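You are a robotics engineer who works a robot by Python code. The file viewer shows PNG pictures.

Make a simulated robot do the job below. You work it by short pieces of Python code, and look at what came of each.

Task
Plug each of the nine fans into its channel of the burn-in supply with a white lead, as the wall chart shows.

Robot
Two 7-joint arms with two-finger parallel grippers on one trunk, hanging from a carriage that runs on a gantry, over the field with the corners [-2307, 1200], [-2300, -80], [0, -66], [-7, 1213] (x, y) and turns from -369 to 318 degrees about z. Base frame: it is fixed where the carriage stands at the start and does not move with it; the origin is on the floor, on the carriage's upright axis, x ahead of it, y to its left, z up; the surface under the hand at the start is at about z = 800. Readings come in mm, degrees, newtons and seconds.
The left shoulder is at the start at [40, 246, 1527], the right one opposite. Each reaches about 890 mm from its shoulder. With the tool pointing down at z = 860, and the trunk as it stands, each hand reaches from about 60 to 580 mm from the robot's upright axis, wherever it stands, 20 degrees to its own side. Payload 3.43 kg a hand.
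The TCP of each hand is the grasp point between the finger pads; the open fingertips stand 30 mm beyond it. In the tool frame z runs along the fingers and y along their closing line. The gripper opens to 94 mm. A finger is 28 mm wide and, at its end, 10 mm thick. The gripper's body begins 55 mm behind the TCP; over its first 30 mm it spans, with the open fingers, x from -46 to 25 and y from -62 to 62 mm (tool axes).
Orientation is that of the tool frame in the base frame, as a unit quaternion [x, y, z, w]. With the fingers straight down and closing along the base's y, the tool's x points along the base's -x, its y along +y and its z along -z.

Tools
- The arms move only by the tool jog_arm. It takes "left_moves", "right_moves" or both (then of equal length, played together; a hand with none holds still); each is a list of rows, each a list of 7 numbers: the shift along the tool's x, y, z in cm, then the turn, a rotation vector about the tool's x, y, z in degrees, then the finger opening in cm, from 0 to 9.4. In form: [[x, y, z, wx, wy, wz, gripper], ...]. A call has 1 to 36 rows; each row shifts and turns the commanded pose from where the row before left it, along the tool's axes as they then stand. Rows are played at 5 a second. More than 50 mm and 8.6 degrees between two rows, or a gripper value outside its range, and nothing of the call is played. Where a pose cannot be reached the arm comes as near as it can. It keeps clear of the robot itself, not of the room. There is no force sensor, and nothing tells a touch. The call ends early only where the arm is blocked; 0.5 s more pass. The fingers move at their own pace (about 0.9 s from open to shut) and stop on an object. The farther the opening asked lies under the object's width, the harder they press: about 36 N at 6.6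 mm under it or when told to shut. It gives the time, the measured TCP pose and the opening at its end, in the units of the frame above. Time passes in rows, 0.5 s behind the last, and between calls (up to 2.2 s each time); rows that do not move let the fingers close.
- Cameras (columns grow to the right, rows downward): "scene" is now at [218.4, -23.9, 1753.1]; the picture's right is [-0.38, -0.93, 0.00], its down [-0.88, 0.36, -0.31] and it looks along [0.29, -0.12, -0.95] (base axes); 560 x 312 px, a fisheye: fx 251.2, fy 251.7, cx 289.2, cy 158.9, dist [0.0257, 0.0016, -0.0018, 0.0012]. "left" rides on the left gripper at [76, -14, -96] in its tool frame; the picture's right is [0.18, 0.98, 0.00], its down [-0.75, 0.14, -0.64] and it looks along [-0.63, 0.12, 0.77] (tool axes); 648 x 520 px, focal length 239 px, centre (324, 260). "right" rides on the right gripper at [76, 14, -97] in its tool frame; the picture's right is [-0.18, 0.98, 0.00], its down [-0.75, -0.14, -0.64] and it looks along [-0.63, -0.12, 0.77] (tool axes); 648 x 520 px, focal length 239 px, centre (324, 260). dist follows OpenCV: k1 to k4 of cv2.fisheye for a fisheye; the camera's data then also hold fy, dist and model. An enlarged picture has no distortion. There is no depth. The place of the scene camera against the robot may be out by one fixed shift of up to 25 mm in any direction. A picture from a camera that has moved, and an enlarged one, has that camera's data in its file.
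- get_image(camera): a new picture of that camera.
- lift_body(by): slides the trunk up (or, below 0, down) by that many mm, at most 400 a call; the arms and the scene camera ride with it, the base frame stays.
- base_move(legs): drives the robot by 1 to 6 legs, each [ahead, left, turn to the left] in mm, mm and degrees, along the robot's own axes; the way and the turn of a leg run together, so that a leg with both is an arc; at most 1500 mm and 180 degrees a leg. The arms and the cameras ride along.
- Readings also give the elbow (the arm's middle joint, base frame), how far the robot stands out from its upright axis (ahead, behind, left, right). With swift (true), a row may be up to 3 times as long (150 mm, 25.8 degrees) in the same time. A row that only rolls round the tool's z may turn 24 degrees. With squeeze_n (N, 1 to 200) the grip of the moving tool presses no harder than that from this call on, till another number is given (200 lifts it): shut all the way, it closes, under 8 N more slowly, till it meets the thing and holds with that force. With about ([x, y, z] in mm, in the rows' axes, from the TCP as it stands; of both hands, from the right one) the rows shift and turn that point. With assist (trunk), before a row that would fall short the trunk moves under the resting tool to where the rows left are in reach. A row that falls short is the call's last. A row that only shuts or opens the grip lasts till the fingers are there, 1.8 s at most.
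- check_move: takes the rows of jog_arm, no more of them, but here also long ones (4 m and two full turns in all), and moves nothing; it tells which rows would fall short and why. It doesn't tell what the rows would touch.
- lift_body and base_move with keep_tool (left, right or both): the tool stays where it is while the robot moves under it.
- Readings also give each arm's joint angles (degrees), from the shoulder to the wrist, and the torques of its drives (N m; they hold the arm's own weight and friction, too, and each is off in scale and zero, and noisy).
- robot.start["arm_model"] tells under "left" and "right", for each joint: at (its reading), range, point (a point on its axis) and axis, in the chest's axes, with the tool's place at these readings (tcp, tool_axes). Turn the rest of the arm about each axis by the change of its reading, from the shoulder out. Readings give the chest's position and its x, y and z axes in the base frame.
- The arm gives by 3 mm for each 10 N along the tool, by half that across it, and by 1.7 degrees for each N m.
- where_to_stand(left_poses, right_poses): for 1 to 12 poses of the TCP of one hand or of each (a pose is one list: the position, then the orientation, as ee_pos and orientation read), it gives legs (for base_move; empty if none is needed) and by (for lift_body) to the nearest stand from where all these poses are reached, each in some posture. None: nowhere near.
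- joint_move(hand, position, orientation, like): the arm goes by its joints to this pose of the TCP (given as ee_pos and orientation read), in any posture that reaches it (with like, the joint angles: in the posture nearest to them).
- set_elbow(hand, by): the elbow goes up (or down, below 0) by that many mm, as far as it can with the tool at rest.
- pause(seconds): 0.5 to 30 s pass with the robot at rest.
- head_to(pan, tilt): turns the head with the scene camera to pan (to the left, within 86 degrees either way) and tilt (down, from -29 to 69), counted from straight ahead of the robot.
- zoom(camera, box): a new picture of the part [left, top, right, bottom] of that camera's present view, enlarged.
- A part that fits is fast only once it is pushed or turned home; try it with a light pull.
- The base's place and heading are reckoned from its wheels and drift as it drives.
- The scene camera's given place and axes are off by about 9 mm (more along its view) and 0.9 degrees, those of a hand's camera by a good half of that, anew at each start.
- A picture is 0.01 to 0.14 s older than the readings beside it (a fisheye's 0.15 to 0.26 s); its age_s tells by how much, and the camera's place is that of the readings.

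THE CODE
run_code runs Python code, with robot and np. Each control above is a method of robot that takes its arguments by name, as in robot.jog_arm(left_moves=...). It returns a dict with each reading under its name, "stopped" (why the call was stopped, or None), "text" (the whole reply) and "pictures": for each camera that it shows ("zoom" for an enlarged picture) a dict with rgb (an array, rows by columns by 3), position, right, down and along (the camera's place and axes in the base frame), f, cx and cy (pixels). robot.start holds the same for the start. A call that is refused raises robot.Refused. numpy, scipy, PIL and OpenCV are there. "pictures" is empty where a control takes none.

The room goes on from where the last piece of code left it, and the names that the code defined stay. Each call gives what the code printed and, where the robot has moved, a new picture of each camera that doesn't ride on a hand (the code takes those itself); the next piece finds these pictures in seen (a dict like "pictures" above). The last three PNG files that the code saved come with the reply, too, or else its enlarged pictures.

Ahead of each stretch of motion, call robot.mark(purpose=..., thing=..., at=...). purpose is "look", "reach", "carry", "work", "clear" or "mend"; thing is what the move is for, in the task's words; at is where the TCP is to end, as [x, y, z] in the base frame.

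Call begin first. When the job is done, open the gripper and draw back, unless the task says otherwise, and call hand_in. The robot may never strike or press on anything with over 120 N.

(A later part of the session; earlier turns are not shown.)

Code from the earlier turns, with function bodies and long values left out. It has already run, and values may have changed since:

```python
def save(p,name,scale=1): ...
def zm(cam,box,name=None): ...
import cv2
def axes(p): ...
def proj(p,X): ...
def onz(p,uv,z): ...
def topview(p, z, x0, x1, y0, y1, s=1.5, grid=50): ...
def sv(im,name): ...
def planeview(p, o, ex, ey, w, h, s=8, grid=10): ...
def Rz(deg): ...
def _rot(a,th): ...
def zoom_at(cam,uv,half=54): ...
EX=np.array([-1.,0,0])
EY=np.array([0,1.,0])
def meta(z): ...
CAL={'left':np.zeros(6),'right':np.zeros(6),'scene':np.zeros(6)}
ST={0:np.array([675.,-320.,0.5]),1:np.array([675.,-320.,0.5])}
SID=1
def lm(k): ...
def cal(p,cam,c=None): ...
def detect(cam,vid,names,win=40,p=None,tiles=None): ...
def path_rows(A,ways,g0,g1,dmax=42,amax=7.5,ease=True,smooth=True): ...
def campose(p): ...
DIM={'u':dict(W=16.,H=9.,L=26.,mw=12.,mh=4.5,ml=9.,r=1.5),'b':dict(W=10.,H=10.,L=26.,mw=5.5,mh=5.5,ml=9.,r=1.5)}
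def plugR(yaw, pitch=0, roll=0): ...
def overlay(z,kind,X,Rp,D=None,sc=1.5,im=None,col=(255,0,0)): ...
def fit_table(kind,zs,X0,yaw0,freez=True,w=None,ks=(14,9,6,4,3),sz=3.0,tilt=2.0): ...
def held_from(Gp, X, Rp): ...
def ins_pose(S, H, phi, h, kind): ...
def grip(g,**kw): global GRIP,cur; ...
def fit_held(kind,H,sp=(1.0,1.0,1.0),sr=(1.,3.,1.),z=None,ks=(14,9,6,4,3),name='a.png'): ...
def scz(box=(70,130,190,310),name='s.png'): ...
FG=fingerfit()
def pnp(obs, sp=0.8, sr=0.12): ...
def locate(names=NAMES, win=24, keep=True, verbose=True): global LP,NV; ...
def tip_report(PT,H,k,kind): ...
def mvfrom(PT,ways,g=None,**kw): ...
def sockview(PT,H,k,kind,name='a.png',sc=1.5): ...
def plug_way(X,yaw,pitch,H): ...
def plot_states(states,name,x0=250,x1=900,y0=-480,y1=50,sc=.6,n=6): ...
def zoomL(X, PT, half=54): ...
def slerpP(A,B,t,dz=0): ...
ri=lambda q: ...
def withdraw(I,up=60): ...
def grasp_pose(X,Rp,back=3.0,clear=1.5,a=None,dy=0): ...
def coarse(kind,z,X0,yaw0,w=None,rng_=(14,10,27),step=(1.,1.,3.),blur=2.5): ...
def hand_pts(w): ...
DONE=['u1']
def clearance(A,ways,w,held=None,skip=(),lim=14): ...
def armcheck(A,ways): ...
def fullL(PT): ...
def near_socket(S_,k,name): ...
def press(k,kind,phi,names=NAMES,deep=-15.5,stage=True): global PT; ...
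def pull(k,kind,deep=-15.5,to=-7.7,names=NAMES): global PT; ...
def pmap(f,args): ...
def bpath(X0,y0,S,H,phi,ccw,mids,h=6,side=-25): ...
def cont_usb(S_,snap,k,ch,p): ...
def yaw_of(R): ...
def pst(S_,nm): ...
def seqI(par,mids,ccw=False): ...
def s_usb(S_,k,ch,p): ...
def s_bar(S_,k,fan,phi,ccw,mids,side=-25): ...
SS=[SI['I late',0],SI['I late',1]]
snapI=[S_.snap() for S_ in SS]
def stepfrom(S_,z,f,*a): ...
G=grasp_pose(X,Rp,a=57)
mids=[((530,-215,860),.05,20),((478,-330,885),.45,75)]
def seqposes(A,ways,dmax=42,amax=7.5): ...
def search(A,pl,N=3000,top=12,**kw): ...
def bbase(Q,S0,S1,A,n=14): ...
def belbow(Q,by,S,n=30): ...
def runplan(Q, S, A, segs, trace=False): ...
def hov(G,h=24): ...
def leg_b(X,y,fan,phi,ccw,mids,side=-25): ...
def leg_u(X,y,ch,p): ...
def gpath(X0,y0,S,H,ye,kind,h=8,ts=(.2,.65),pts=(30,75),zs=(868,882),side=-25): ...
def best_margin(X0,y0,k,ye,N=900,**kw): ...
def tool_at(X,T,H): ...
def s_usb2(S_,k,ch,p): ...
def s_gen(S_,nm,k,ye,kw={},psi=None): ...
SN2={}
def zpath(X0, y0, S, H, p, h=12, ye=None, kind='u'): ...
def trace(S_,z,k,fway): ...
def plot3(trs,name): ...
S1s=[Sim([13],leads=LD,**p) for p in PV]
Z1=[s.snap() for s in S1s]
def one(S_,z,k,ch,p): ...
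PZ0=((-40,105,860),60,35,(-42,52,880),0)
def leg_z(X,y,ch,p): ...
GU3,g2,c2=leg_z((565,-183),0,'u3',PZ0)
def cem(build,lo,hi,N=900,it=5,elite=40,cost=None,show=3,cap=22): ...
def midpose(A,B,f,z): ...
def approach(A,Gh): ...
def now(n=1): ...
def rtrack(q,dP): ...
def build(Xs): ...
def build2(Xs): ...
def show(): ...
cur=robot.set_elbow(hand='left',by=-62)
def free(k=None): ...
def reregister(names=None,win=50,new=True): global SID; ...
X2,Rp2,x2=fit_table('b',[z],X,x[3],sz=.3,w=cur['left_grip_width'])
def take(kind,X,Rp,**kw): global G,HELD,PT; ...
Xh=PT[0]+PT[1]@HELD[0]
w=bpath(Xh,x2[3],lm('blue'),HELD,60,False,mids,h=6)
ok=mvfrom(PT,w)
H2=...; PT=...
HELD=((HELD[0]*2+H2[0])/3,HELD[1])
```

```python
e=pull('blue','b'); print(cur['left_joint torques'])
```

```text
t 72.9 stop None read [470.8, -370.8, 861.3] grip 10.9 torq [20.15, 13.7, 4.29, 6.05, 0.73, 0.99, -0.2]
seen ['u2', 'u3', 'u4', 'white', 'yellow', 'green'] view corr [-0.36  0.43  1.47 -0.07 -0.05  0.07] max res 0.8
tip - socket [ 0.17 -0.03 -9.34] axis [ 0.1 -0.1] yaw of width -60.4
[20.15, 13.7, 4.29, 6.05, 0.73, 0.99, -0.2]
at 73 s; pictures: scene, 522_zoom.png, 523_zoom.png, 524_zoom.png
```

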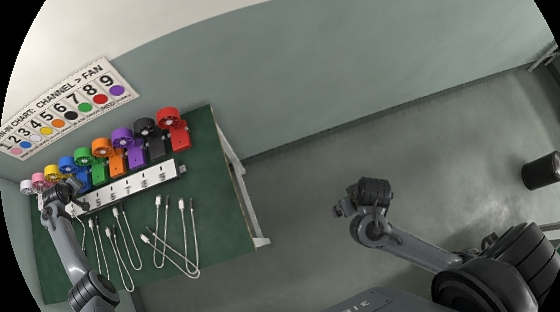

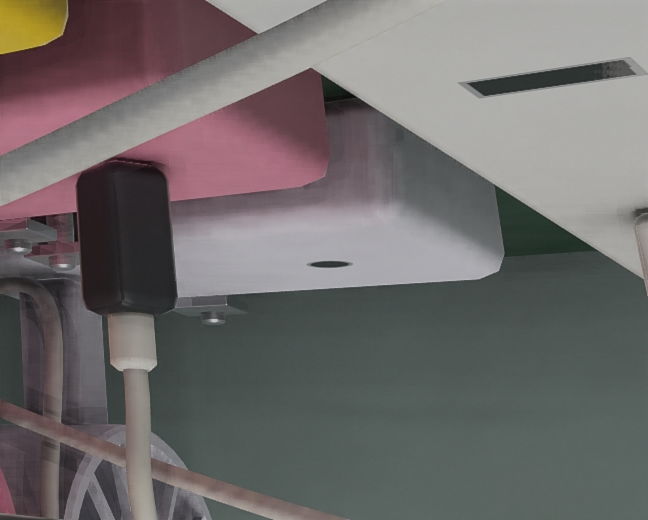

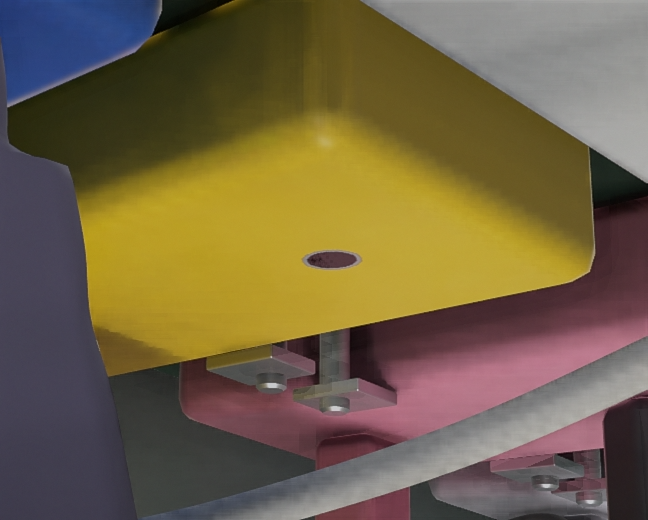

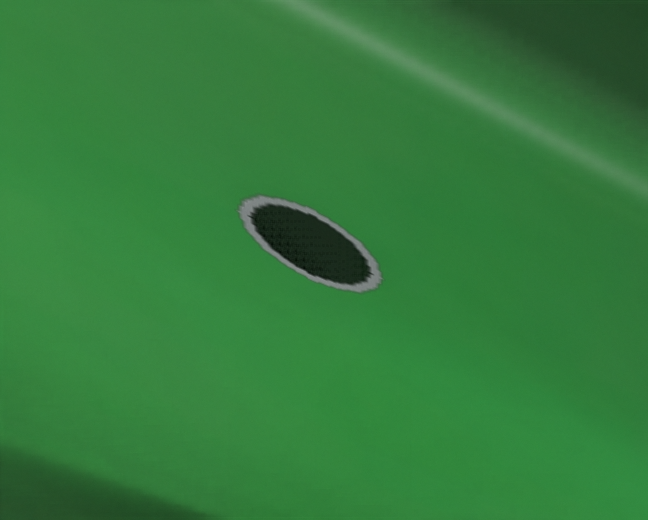

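```python
def release(k,g,thing):
    global PT
    robot.mark(purpose='clear',thing=thing,at=withdraw(PT,70)[0].round(1).tolist())
    grip(g); DONE.append(k); PT=locate(free(),keep=False)
release('blue',2.6,'blue fan, let go of the round plug and draw back')
W1=withdraw(PT,80); M1=midpose(W1,hov(GU3),.7,945); print(ri(W1[0]),ri(M1[0]),armcheck(PT,[W1,M1]),clearance(PT,[W1,M1],26))
ok=mvfrom(PT,[W1,M1]); PT=locate(free(),keep=False); save(LP,'l0.png',1.6); sv(topview(fullL(PT),805,380,780,-420,-20,s=2.2),'a.png')
```

```text
t 73.8 grip 25.7 None
seen ['u2', 'u3', 'u4', 'white', 'yellow', 'green'] view corr [ 0.17  0.59  1.94 -0.01  0.04  0.06] max res 0.7
[460, -351, 947] [534, -208, 945] margin 23 step 4 end [45, 16, 93, 69, -22, -92, 62] {('finger', 'blue'): (4.7, 0.0)}
t 77.8 stop None read [534.1, -206.3, 945.6] grip 25.7 q [45, 16, 93, 68, -21, -92, 60] chest 1338.4
seen ['u2', 'u3', 'u4', 'u5', 'yellow', 'green'] view corr [-0.76 -1.71  0.63  0.01  0.11  0.04] max res 0.4
at 78 s; pictures: scene, l0.png, a.png
```

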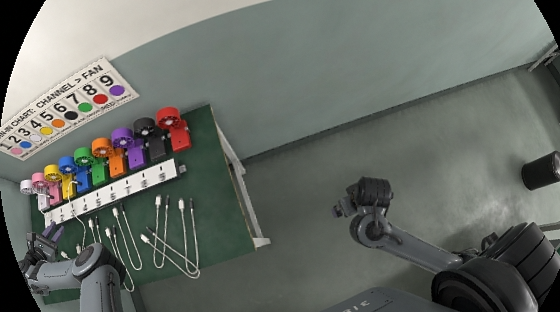

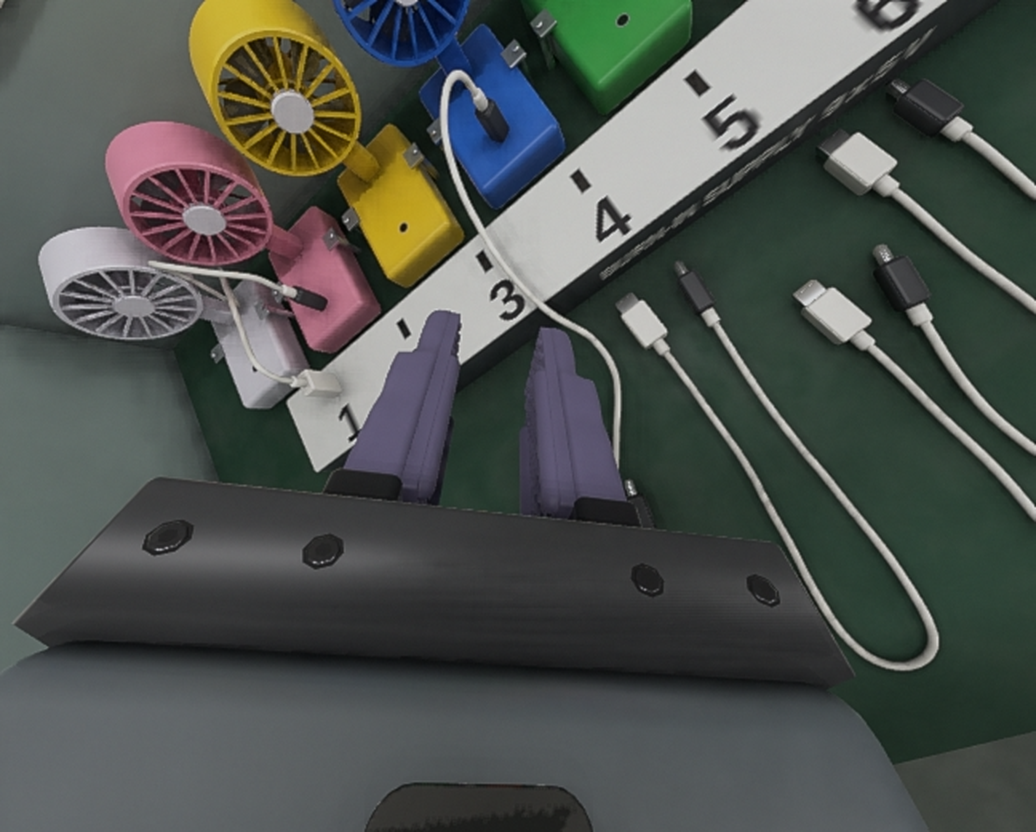

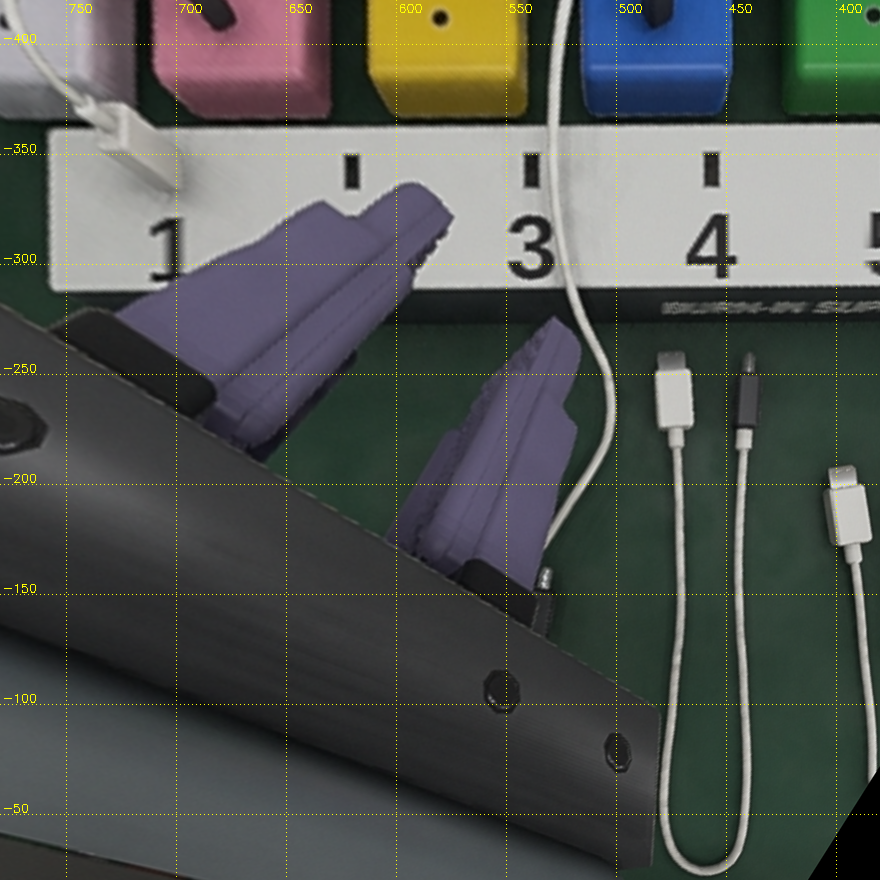

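```python
z=zm('scene',[20,210,110,310]); save(z,'s.png',1.7)
z2=zm('scene',[45,235,95,285]); save(z2,'s2.png',1.5)
```

```text
at 78 s; pictures: s.png, s2.png
```

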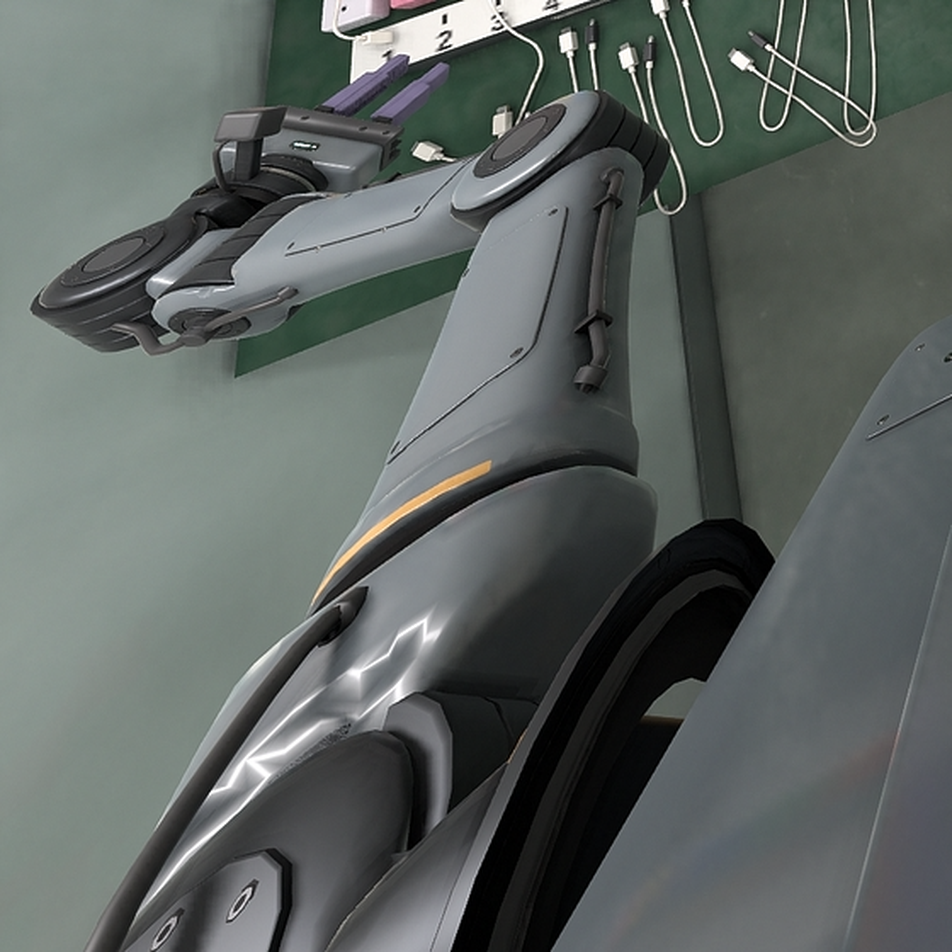

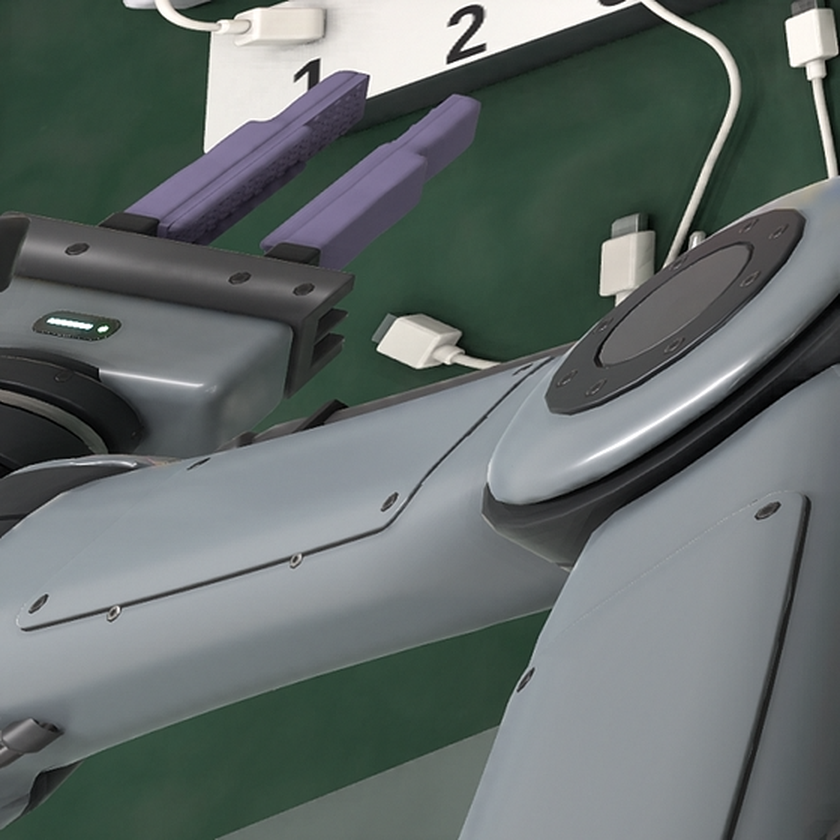

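```python
zc=cal(z2,'scene'); print(onz(zc,np.array([628,232])/1.5,808), onz(zc,np.array([400,330])/1.5,808))
GU3,g2,c2=leg_z((565,-178),0,'u3',PZ0)
robot.mark(purpose='reach',thing='flat plug of the third white lead',at=GU3[0].round(1).tolist())
w=[(hov(GU3,70)[0]+[-4,-8,0],slerpP(PT,GU3,.75)[1]),hov(GU3,36)]; print(armcheck(PT,w))
ok=mvfrom(PT,w); PT=locate(free(),keep=False); save(LP,'l0.png',1.6); z=zoomL([563,-160,806],PT,70); save(z,'a.png',1.5)
```

```text
[ 563.92 -170.52  808.  ] [ 668.26 -163.55  808.  ]
margin 21 step 2 end [45, 24, 116, 57, -6, -85, 72]
t 79.7 stop None read [564.0, -139.7, 866.6] grip 25.7 q [45, 24, 116, 58, -4, -85, 70] chest 1338.4
seen ['u2', 'u3', 'u4', 'u5', 'u6', 'yellow', 'green', 'orange', 'purple'] view corr [ 0.16 -1.13  0.97 -0.08  0.02  0.09] max res 0.5
at 80 s; pictures: scene, l0.png, a.png
```

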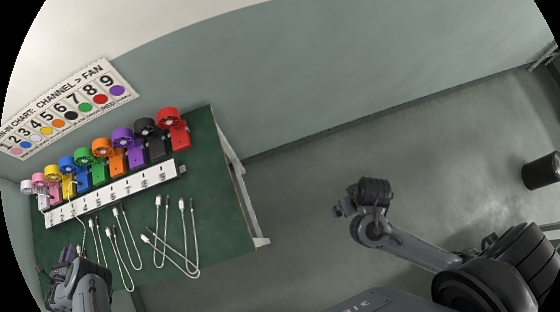

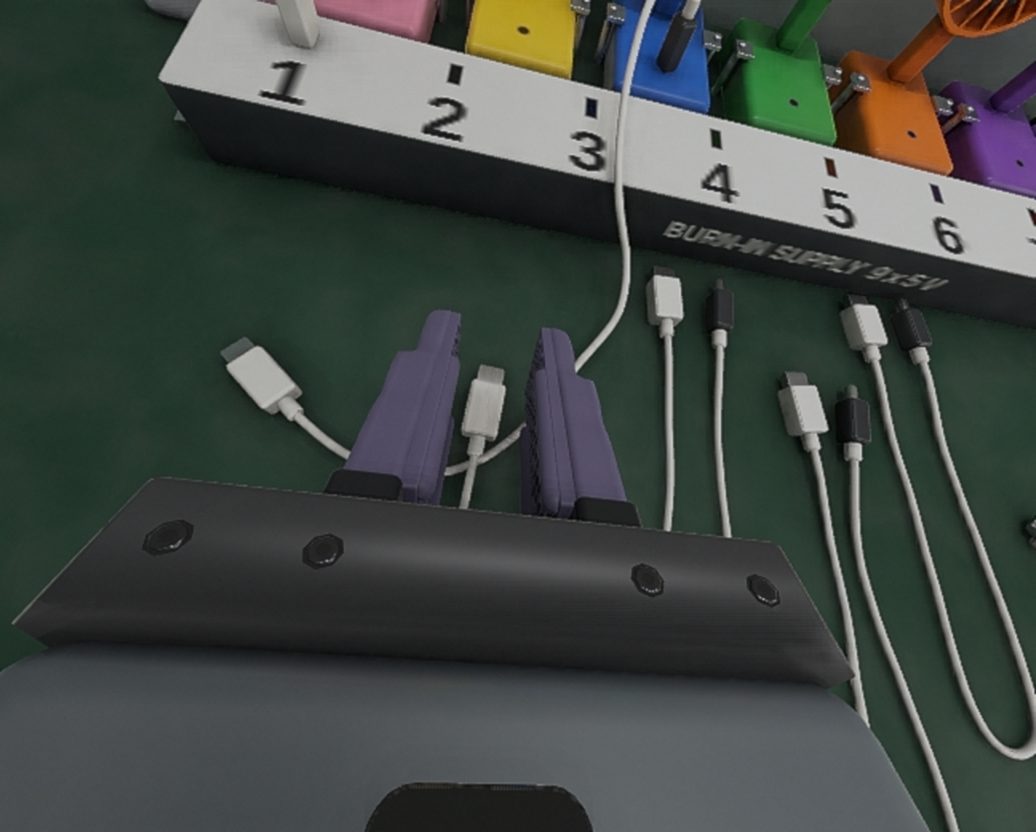

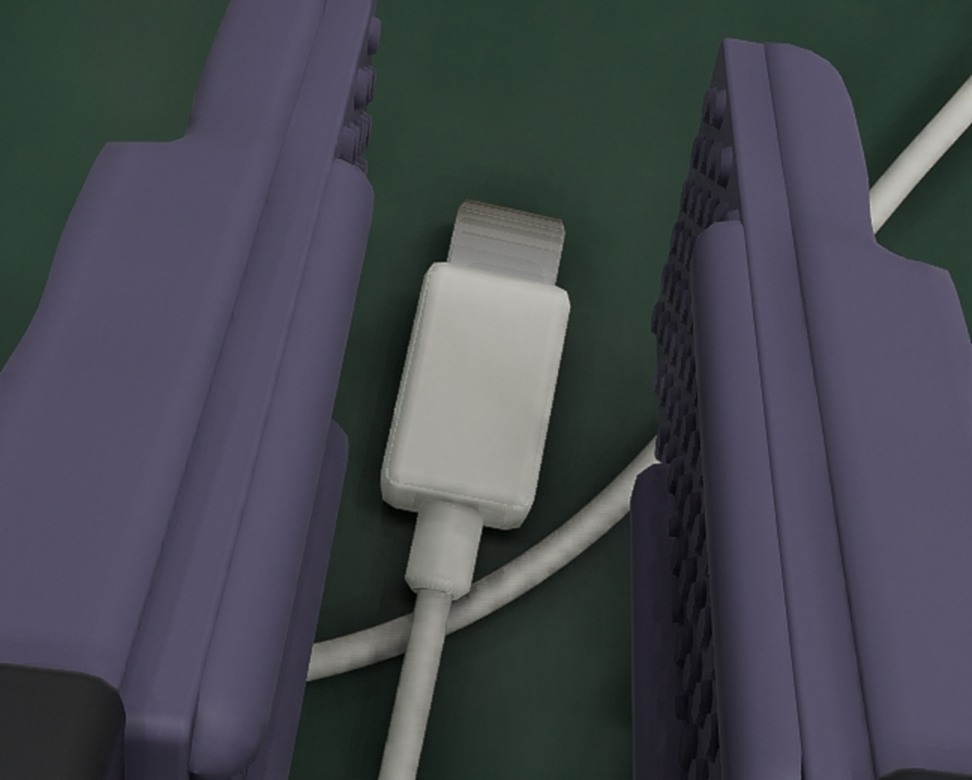

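```python
Xc,yc=coarse('u',z,(563,-166),0,w=cur['left_grip_width']); X,Rp,x=fit_table('u',[z],Xc,yc,sz=.4,w=cur['left_grip_width'],tilt=6); im=overlay(z,'u',X,Rp)
for uv in [(320,665),(400,635),(480,598),(540,562),(600,512),(645,465),(885,205),(965,100)]: print(uv,onz(z,np.array(uv)/1.5,802).round(1),onz(z,np.array(uv)/1.5,808).round(1))
print(FG,DIM)
Gx=grasp_pose(X,plugR(x[3]),a=57,clear=3); hp=hand_pts(22)['finger']; Pw=Gx[0]+hp@Gx[1].T; low=Pw[Pw[:,2]<808]; print(low.min(0),low.max(0))
sv(im,'a.png')
```

```text
u plug [ 563.84 -172.46  805.29   -3.52   -0.66   -0.14] table 799.77 med 0.01 n 124
(320, 665) [ 576.6 -129.4  802. ] [ 576.4 -128.5  808. ]
(400, 635) [ 569.  -133.5  802. ] [ 569.  -132.5  808. ]
(480, 598) [ 561.2 -138.5  802. ] [ 561.5 -137.4  808. ]
(540, 562) [ 555.3 -143.3  802. ] [ 555.9 -141.9  808. ]
(600, 512) [ 549.5 -149.6  802. ] [ 550.2 -148.1  808. ]
(645, 465) [ 545.1 -155.6  802. ] [ 546.  -153.9  808. ]
(885, 205) [ 519.7 -191.7  802. ] [ 521.4 -188.7  808. ]
(965, 100) [ 510.4 -207.5  802. ] [ 512.5 -204.   808. ]
[-0.3   0.04 30.34 13.73  1.  ] {'u': {'W': 16.12, 'H': 11.04, 'L': 25.9, 'mw': 12.12, 'mh': 4.5, 'ml': 8.92, 'r': 2.05}, 'b': {'W': np.float64(12.076712413797244), 'H': np.float64(12.142151699634974), 'L': np.float64(25.585328193130145), 'mw': np.float64(5.502149281743591), 'mh': 5.5, 'ml': np.float64(9.35703147742275), 'r': np.float64(3.0895237861611533)}}
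[ 542.84 -158.92  803.05] [ 587.21 -148.95  807.74]
at 80 s; pictures: a.png
```

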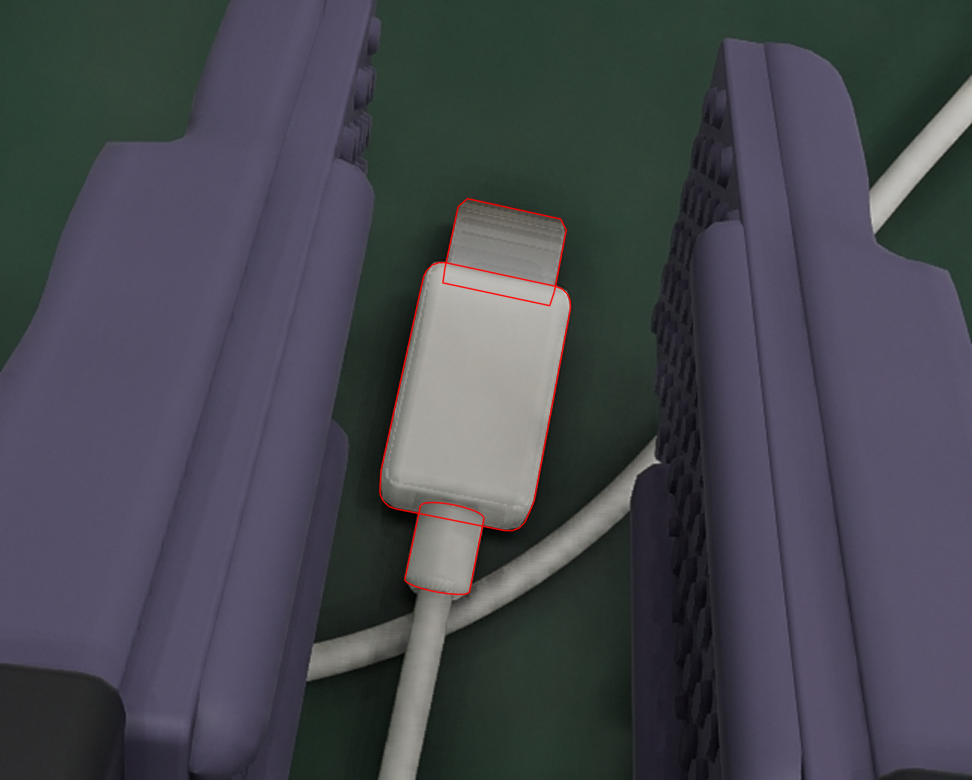

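```python
def curve3(cA,uvA,cB,uvB):
    uvA=np.array(uvA,float); uvB=np.array(uvB,float); dB=np.vstack([uvB[:-1]+(uvB[1:]-uvB[:-1])*t for t in np.linspace(0,1,12)]); out=[]
    for a in uvA:
        zs=np.arange(799,min(cA['position'][2],cB['position'][2])-30,.5); Pz=np.array([onz(cA,a,z_) for z_ in zs]); uv=np.nan_to_num(proj(cB,Pz),nan=1e4)
        d=np.linalg.norm(uv[:,None]-dB[None],axis=2).min(1); out.append(np.r_[Pz[d.argmin()],d.min()])
    return np.array(out)
cA=fullL(M1); cB=fullL(PT)
print(curve3(cA,np.array([(445,110),(450,160),(470,215),(490,248),(505,268),(520,285),(548,310),(590,338),(612,365),(618,410),(616,460)])/1.6,cB,np.array([(650,0),(636,40),(626,90),(620,140),(619,185),(625,235),(627,280),(618,315),(580,365)])/1.6).round(0))
S_=SS[0]; S_.restore(snapI[0]); print(S_.state(2)[0].round(0)[8:])
```

```text
[[ 505. -418.  844.    4.]
 [ 516. -365.  866.    4.]
 [ 521. -325.  870.    0.]
 [ 522. -308.  862.    0.]
 [ 522. -296.  856.    1.]
 [ 520. -285.  850.    1.]
 [ 515. -269.  838.    1.]
 [ 504. -245.  822.    0.]
 [ 502. -226.  813.    0.]
 [ 514. -201.  807.    0.]
 [ 527. -176.  832.    3.]]
[[ 533. -181.  811.]
 [ 521. -195.  815.]
 [ 510. -210.  817.]
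 [ 501. -227.  818.]
 [ 496. -244.  819.]
 [ 501. -258.  830.]
 [ 505. -270.  843.]
 [ 507. -281.  858.]
 [ 508. -293.  873.]
 [ 506. -308.  884.]
 [ 503. -324.  892.]
 [ 499. -342.  897.]
 [ 494. -360.  898.]
 [ 488. -377.  893.]
 [ 484. -389.  880.]
 [ 482. -390.  861.]
 [ 482. -391.  827.]]
at 80 s; pictures: none, as the robot has not moved
```

```python
def qpath(X0,y0,S,H,p,h=5,ye=None,kind='u'):
    # swing to yaw y1 on the way to P1 (x,y from the socket; z), then roll upright through further points (x,y,z,share of the roll)
    P1,y1,pt1,more=p; X0=np.asarray(X0,float); E=np.r_[S[:2],S[2]+DIM[kind]['ml']+h]; ye=-90+ST[SID][2] if ye is None else ye
    ab=lambda P:np.array([S[0]+P[0],S[1]+P[1],P[2]]); P1=ab(P1)
    a=plug_way(np.r_[(X0+(P1-X0)*.08)[:2],X0[2]+22],y0+(y1-y0)*.12,pt1*.2,H); b=plug_way(P1,y1,pt1,H); e=plug_way(E,ye,90,H)
    return [a,b]+[tool_at(ab(m),slerpP(b,e,m[3])[1],H) for m in more]+[e]
def s_q(S_,k,ch,p):
    G=S_.take('u%d'%k); X0,R0=S_.plug('u%d'%k)
    S_.move(qpath(X0,yaw_of(R0),lm('u%d'%ch),S_.H,p),settle=.2); n=[near_socket(S_,j,'u%d'%ch) for j in S_.ks]; S_.move([ins_pose(lm('u%d'%ch),S_.H,0,0,'u')],dmax=8,settle=.1); n+=[near_socket(S_,j,'u%d'%ch) for j in S_.ks]
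    S_.move([ins_pose(lm('u%d'%ch),S_.H,0,-8.5,'u')],dmax=8,settle=.1); S_.let(fix=True); S_.move([withdraw(S_.A,110)],settle=.4); return min(n)
PQ=[((-40,105,860),60,35,[(-25,62,872,.5),(26,24,868,.9),(22,3,855,1)]),((-40,100,860),60,35,[(-35,60,875,.55),(26,30,868,.93),(22,3,855,1)]),((-45,105,860),55,45,[(-20,60,875,.45),(28,28,868,.9),(22,3,855,1)])]
Gx=grasp_pose(X,plugR(x[3]),a=57,clear=3.2,back=4); Hx=held_from(Gx,X,plugR(x[3])); st={}
for i,p in enumerate(PQ):
    rs=pmap(stepfrom,[(SS[j],snapI[j],s_q,3,3,p) for j in range(2)])
    for j,r in enumerate(rs): print(i,j,r[0],r[3][:2]); st[str(i)+str(j)]=r[1]; SN2['q',i,j]=r[2]
    Q_,S_=now(5); es=np.array([0,-5,-10,10,25.]); m,Q,tr=runplan(Q_,S_,PT,[('e',es),('p',[Gx]),('p',qpath(X,x[3],lm('u3'),Hx,p)+[ins_pose(lm('u3'),Hx,0,-12,'u')])],True)
    for j in range(5): print('   ',es[j],[int(t[0][j]) for t in tr],ri(tr[0][1][j]),ri(Q[j]))
plot_states(st,'a.png',n=3)
```

```text
0 0 50.3 ['u2 [680, -155, 805] y93 p0 r0', 'b3 [549, -138, 806] y109 p0 r0']
0 1 49.2 ['u2 [681, -154, 805] y88 p0 r0', 'b3 [553, -133, 806] y95 p0 r0']
    0.0 [99, 28, 12] [45, 24, 116, 58, -4, -85, 70] [45, 23, 6, 27, 36, -57, 35]
    -5.0 [99, 28, 16] [44, 24, 116, 57, -14, -85, 79] [38, 29, -3, 36, 18, -66, 57]
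    -10.0 [99, 28, 22] [42, 24, 117, 56, -23, -84, 87] [37, 33, -9, 38, 2, -69, 75]
    10.0 [99, 29, 4] [47, 25, 114, 57, 14, -85, 54] [58, 23, 21, 6, 45, -37, 20]
    25.0 [99, 27, -20] [49, 29, 114, 53, 35, -82, 34] [66, 24, 105, 12, 45, 25, -45]
1 0 50.3 ['u2 [680, -155, 805] y92 p0 r0', 'b3 [549, -138, 806] y109 p0 r0']
1 1 49.2 ['u2 [681, -154, 805] y88 p0 r0', 'b3 [551, -133, 806] y101 p0 r0']
    0.0 [99, 28, 10] [45, 24, 116, 58, -4, -85, 70] [46, 23, 8, 26, 38, -55, 32]
    -5.0 [99, 28, 16] [44, 24, 116, 57, -14, -85, 79] [39, 28, -2, 35, 21, -66, 54]
    -10.0 [99, 28, 22] [42, 24, 117, 56, -23, -84, 87] [37, 32, -8, 38, 4, -68, 73]
    10.0 [99, 29, -11] [47, 25, 114, 57, 14, -85, 54] [59, 23, 21, 5, 44, -36, 21]
    25.0 [99, 27, -81] [49, 29, 114, 53, 35, -82, 34] [63, 38, 105, 1, 52, 32, -31]
2 0 50.3 ['u2 [680, -155, 805] y93 p0 r0', 'b3 [550, -137, 806] y110 p0 r0']
2 1 49.1 ['u2 [681, -154, 805] y88 p0 r0', 'b3 [552, -131, 806] y102 p0 r0']
    0.0 [99, 28, 12] [45, 24, 116, 58, -4, -85, 70] [37, 31, -6, 37, 11, -68, 65]
    -5.0 [99, 28, 25] [44, 24, 116, 57, -14, -85, 79] [37, 34, -11, 38, -3, -69, 81]
    -10.0 [99, 28, 21] [42, 24, 117, 56, -23, -84, 87] [39, 36, -14, 37, -11, -68, 90]
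    10.0 [99, 29, 5] [47, 25, 114, 57, 14, -85, 54] [52, 21, 17, 17, 44, -45, 22]
    25.0 [99, 27, -2] [49, 29, 114, 53, 35, -82, 34] [58, 23, 21, 6, 45, -37, 21]
at 80 s; pictures: a.png
```

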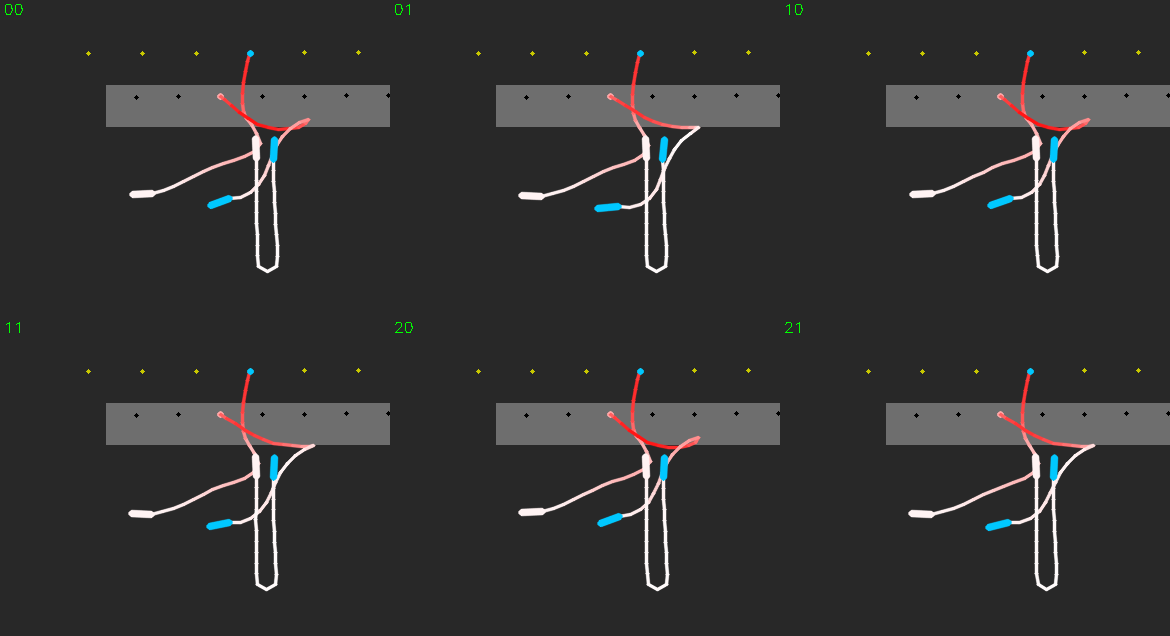

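```python
Q_,S_=now()
for y1 in (50,60,70):
    for pt1 in (35,45,55):
        p=((-45,105,860),y1,pt1,[(-20,60,875,.45),(28,28,868,.9),(22,3,855,1)])
        ws=[Gx]+qpath(X,x[3],lm('u3'),Hx,p)+[ins_pose(lm('u3'),Hx,0,-12,'u')]; print(y1,pt1,armcheck(PT,ws))
```

```text
50 35 margin 17 step 6 end [38, 28, -2, 36, 22, -65, 53]
50 45 margin 18 step 6 end [36, 32, -7, 39, 7, -68, 70]
50 55 margin 21 step 6 end [37, 34, -10, 39, -2, -69, 79]
60 35 margin 11 step 6 end [44, 23, 7, 28, 37, -57, 33]
60 45 margin 8 step 6 end [37, 29, -3, 37, 18, -67, 58]
60 55 margin 18 step 6 end [36, 33, -9, 39, 1, -69, 76]
70 35 margin 11 step 6 end [51, 21, 18, 19, 45, -46, 21]
70 45 margin 4 step 6 end [42, 24, 4, 31, 33, -60, 39]
70 55 margin 9 step 7 end [36, 31, -6, 39, 9, -68, 68]
at 80 s; pictures: none, as the robot has not moved
```

```python
PQ0=((-48,105,862),52,50,[(-22,60,875,.45),(28,28,868,.9),(22,3,855,1)])
rs=pmap(stepfrom,[(SS[j],snapI[j],s_q,3,3,PQ0) for j in range(2)]); print([(r[0],r[3][:2]) for r in rs])
def oneq(S_,z,k,ch,p):
    S_.restore(z); n=s_q(S_,k,ch,p); X,R=S_.plug('b%d'%k); return int(yaw_of(R)),n
r4=pmap(oneq,[(S1s[j],Z1[j],13,3,PQ0) for j in range(4)]); print(r4)
if all(a>0 for a,b in r4):
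    robot.mark(purpose='reach',thing='flat plug of the third white lead',at=Gx[0].round(1).tolist())
    def take(kind,X,Rp,g=None,**kw):
        global PT,HELD,G
        G=grasp_pose(X,Rp,a=57,**kw); ws=[G] if PT[0][2]-G[0][2]<26 else [hov(G,14),G]
        if not mvfrom(PT,ws,dmax=12,ease=False,g=g): return
        grip(0.); PT=locate(free(),keep=False); print('off',(PT[0]-G[0]).round(2))
        HELD=fit_held(kind,held_from((PT[0]*.6+G[0]*.4,G[1]),X,Rp),sp=(1,1,.7))
    take('u',X,plugR(x[3]),g=2.2,clear=3.2,back=4)
```

```text
[(50.3, ['u2 [680, -156, 805] y92 p0 r0', 'b3 [550, -138, 806] y109 p0 r0']), (49.0, ['u2 [681, -154, 805] y88 p0 r0', 'b3 [552, -132, 806] y103 p0 r3'])]
[(119, 125.2), (131, 105.8), (95, 105.8), (122, 114.3)]
t 81.3 stop None read [567.3, -134.3, 832.3] grip 21.8 q [39, 29, 118, 45, -5, -82, 67] chest 1338.4
t 82.0 grip 14.5 None
seen ['u4', 'u5', 'u6', 'orange'] view corr [ 0.25 -0.5   0.36 -0.    0.04  0.09] max res 0.5
off [0.73 0.06 0.65]
held shift(d,w,u) [-0.12  0.57 -0.12] turn [-0.78  1.49 -0.08] sd [0.12 0.03 0.2  0.65 0.27 0.3 ] med 0.02 n 84 X [-2.42 -0.1  45.32] tilt 58.5
at 82 s; pictures: scene, a.png
```

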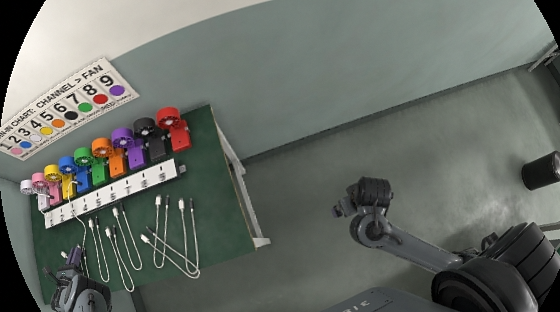

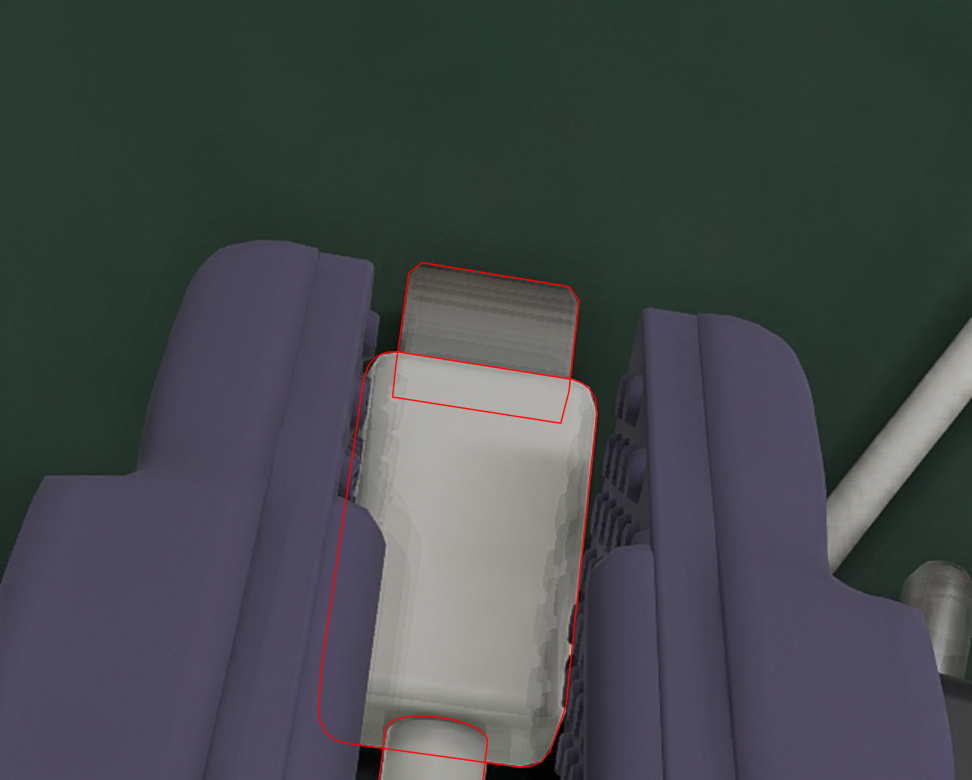

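```python
Xh=PT[0]+PT[1]@HELD[0]; w=qpath(Xh,x[3],lm('u3'),HELD,PQ0,h=5)
n=len(path_rows(PT,w,0,0)[0]); print(armcheck(PT,w),clearance(PT,w,15,HELD),n)
robot.mark(purpose='carry',thing='flat plug of the third lead to channel 3',at=w[-1][0].round(1).tolist())
def look(k,kind,box=(20,140,160,312)):
    global PT,H2
    PT=locate(free(),keep=False); H2=fit_held(kind,HELD,sp=(.5,.5,.5),name=None); tip_report(PT,HELD,k,kind); tip_report(PT,H2,k,kind); sockview(PT,HELD,k,kind); save(LP,'l0.png',1.5); scz(box)
if n<=36 and mvfrom(PT,w): look('u3','u',(20,170,130,300))
```

```text
margin 18 step 8 end [35, 33, -4, 44, 4, -72, 70] {('finger', 'bench'): (10.2, 0.0), ('plug', 'bench'): (5.6, 0.0), ('plug', 'strip'): (4.9, 0.99)} 31
t 88.8 stop None read [507.4, -316.8, 891.0] grip 14.5 q [35, 33, -5, 43, 1, -72, 74] chest 1340.7
seen ['u3', 'u4', 'yellow'] view corr [-1.56 -1.18  0.34  0.21  0.23  0.29] max res 11.4
held shift(d,w,u) [ 0.31 -0.04 -0.58] turn [-0.67 -0.5  -0.14] sd [0.14 0.03 0.23 0.69 0.28 0.34] med 0.04 n 87 X [-2.75 -0.05 45.89] tilt 58.0
tip - socket [ 1.74 -0.18  3.27] axis [0.2 0.1] yaw of width -0.1
tip - socket [ 2.25 -0.11  2.97] axis [-0.3  0.2] yaw of width 0.6
at 89 s; pictures: scene, a.png, l0.png, s.png
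```

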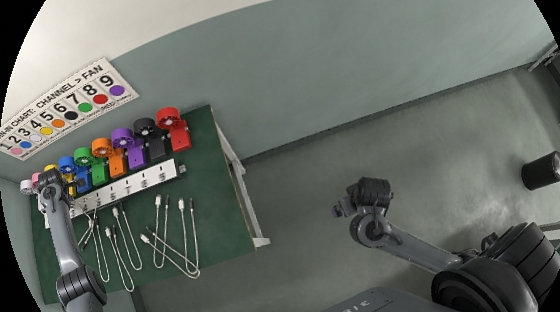

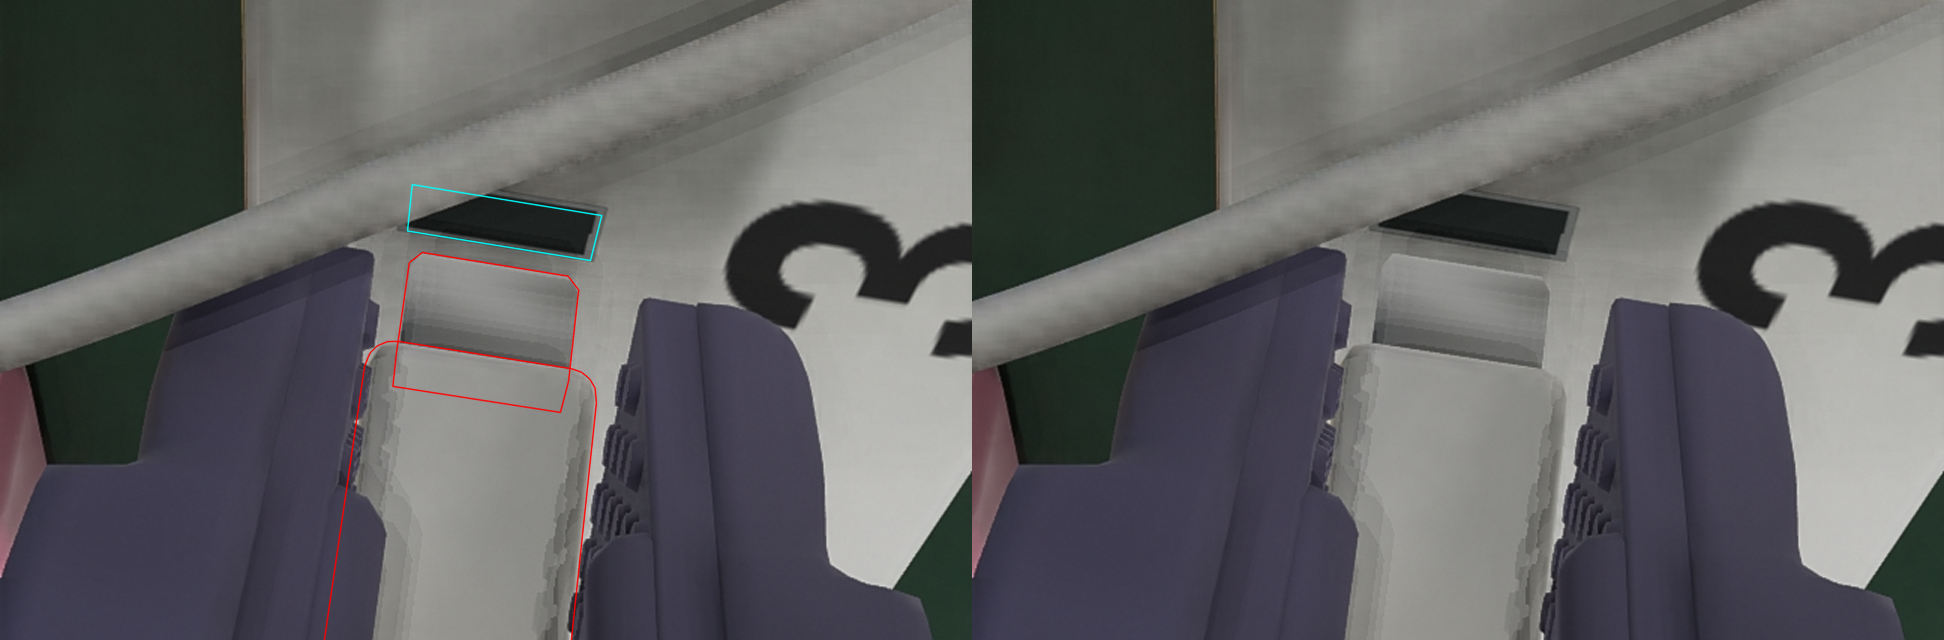

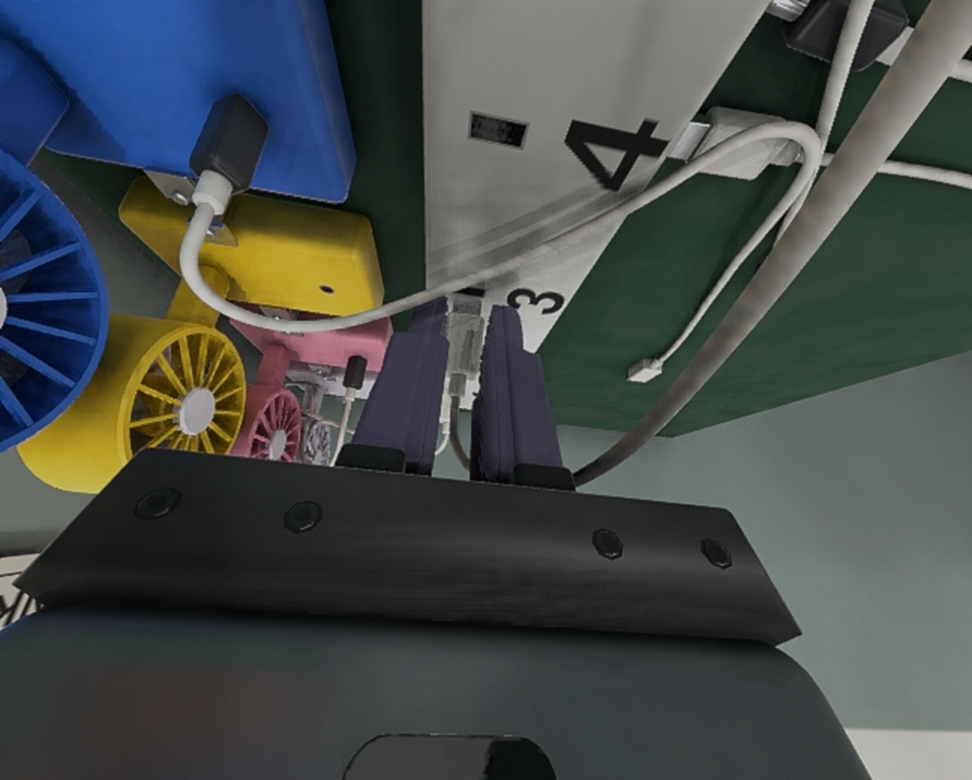

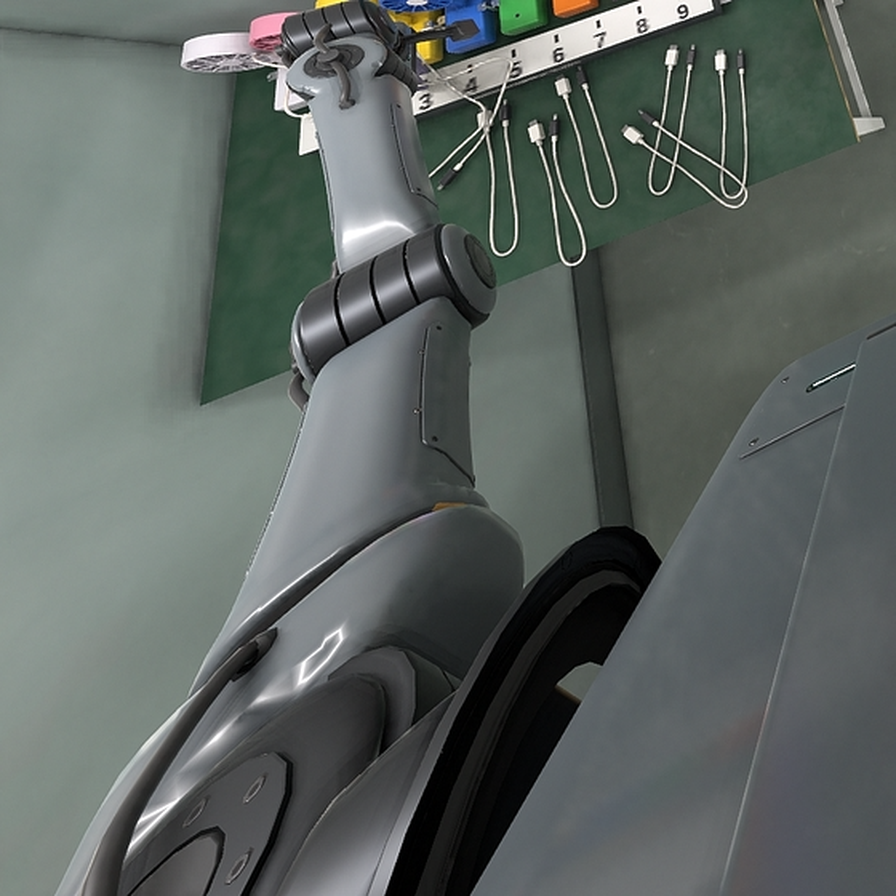

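```python
def socket_box(k,p=None,s=16,win=22):
    p=p or LP; X=lm(k); uv=proj(cal(p,'left'),X); z=zoom_at('left',uv); zc=cal(z,'left'); im=planeview(zc,X,EX,EY,win,win,s=s,grid=0)
    g=cv2.GaussianBlur(im.astype(np.float32).max(2),(0,0),1.2); lo=np.percentile(g[g>0],1); th=lo+(np.median(g)-lo)*.4
    n,lab,stt,cen=cv2.connectedComponentsWithStats(((g<th)&(g>0)).astype(np.uint8)); i=1+np.argmax(stt[1:,4]); m=lab==i
    ys,xs=np.nonzero(m); R=Rz(ST[SID][2])[:2,:2]; Pm=np.c_[xs+.5,ys+.5]/s-win/2
    cols=m.sum(0); rows=m.sum(1); cx=np.nonzero(cols>.15*cols.max())[0]; cy=np.nonzero(rows>.15*rows.max())[0]
    c=np.array([cx[0]+cx[-1]+1,cy[0]+cy[-1]+1])/2/s-win/2; print(k,'size',(cx[-1]-cx[0]+1)/s,(cy[-1]-cy[0]+1)/s,'centre',c,'centroid',Pm.mean(0).round(2))
    Y=X+EX*c[0]+EY*c[1]; return (meta(z),proj(zc,Y)),im
def locate_obs(obs):
    v,mx=pnp(obs); q=cal(LP,'left',CAL['left']+v); c=CAL['left']
    A=_rot(c[3:]/np.linalg.norm(c[3:]),-np.radians(np.linalg.norm(c[3:])))@axes(q)
    print('used',list(obs),'view corr',v.round(2),'max res',round(float(mx),1))
    return campose({'position':q['position']-A.T@c[:3],'right':A[0],'down':A[1],'along':A[2]})
o3,i3=socket_box('u3'); o4,i4=socket_box('u4'); g=detect('left','x',['u4','yellow'],win=24,p=LP); obs={k:(o[0],o[1]) for k,o in g.items()}
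Pa=locate_obs(obs); tip_report(Pa,HELD,'u3','u'); obs['u3']=o3; Pb=locate_obs(obs); tip_report(Pb,HELD,'u3','u'); tip_report(Pb,H2,'u3','u')
print((Pb[0]-w[-1][0]).round(2)); sv(np.hstack([i3,i4]),'b.png'); sockview(Pb,H2,'u3','u')
```

```text
u3 size 5.75 12.875 centre [0.31 2.31] centroid [0.08 3.2 ]
u4 size 5.6875 13.3125 centre [-0.03  2.28] centroid [-0.01  2.22]
used ['u4', 'yellow'] view corr [-2.04 -0.08 -0.7   0.06 -0.    0.12] max res 0.3
tip - socket [0.87 0.04 4.24] axis [0.  0.3] yaw of width 0.1
used ['u4', 'yellow', 'u3'] view corr [-1.91 -0.46 -0.38  0.13  0.07  0.16] max res 1.3
tip - socket [ 1.16 -0.04  3.95] axis [0.1 0.3] yaw of width 0.0
tip - socket [1.66 0.03 3.64] axis [-0.4  0.4] yaw of width 0.7
[ 1.06 -0.26 -1.1 ]
at 89 s; pictures: b.png, a.png
```

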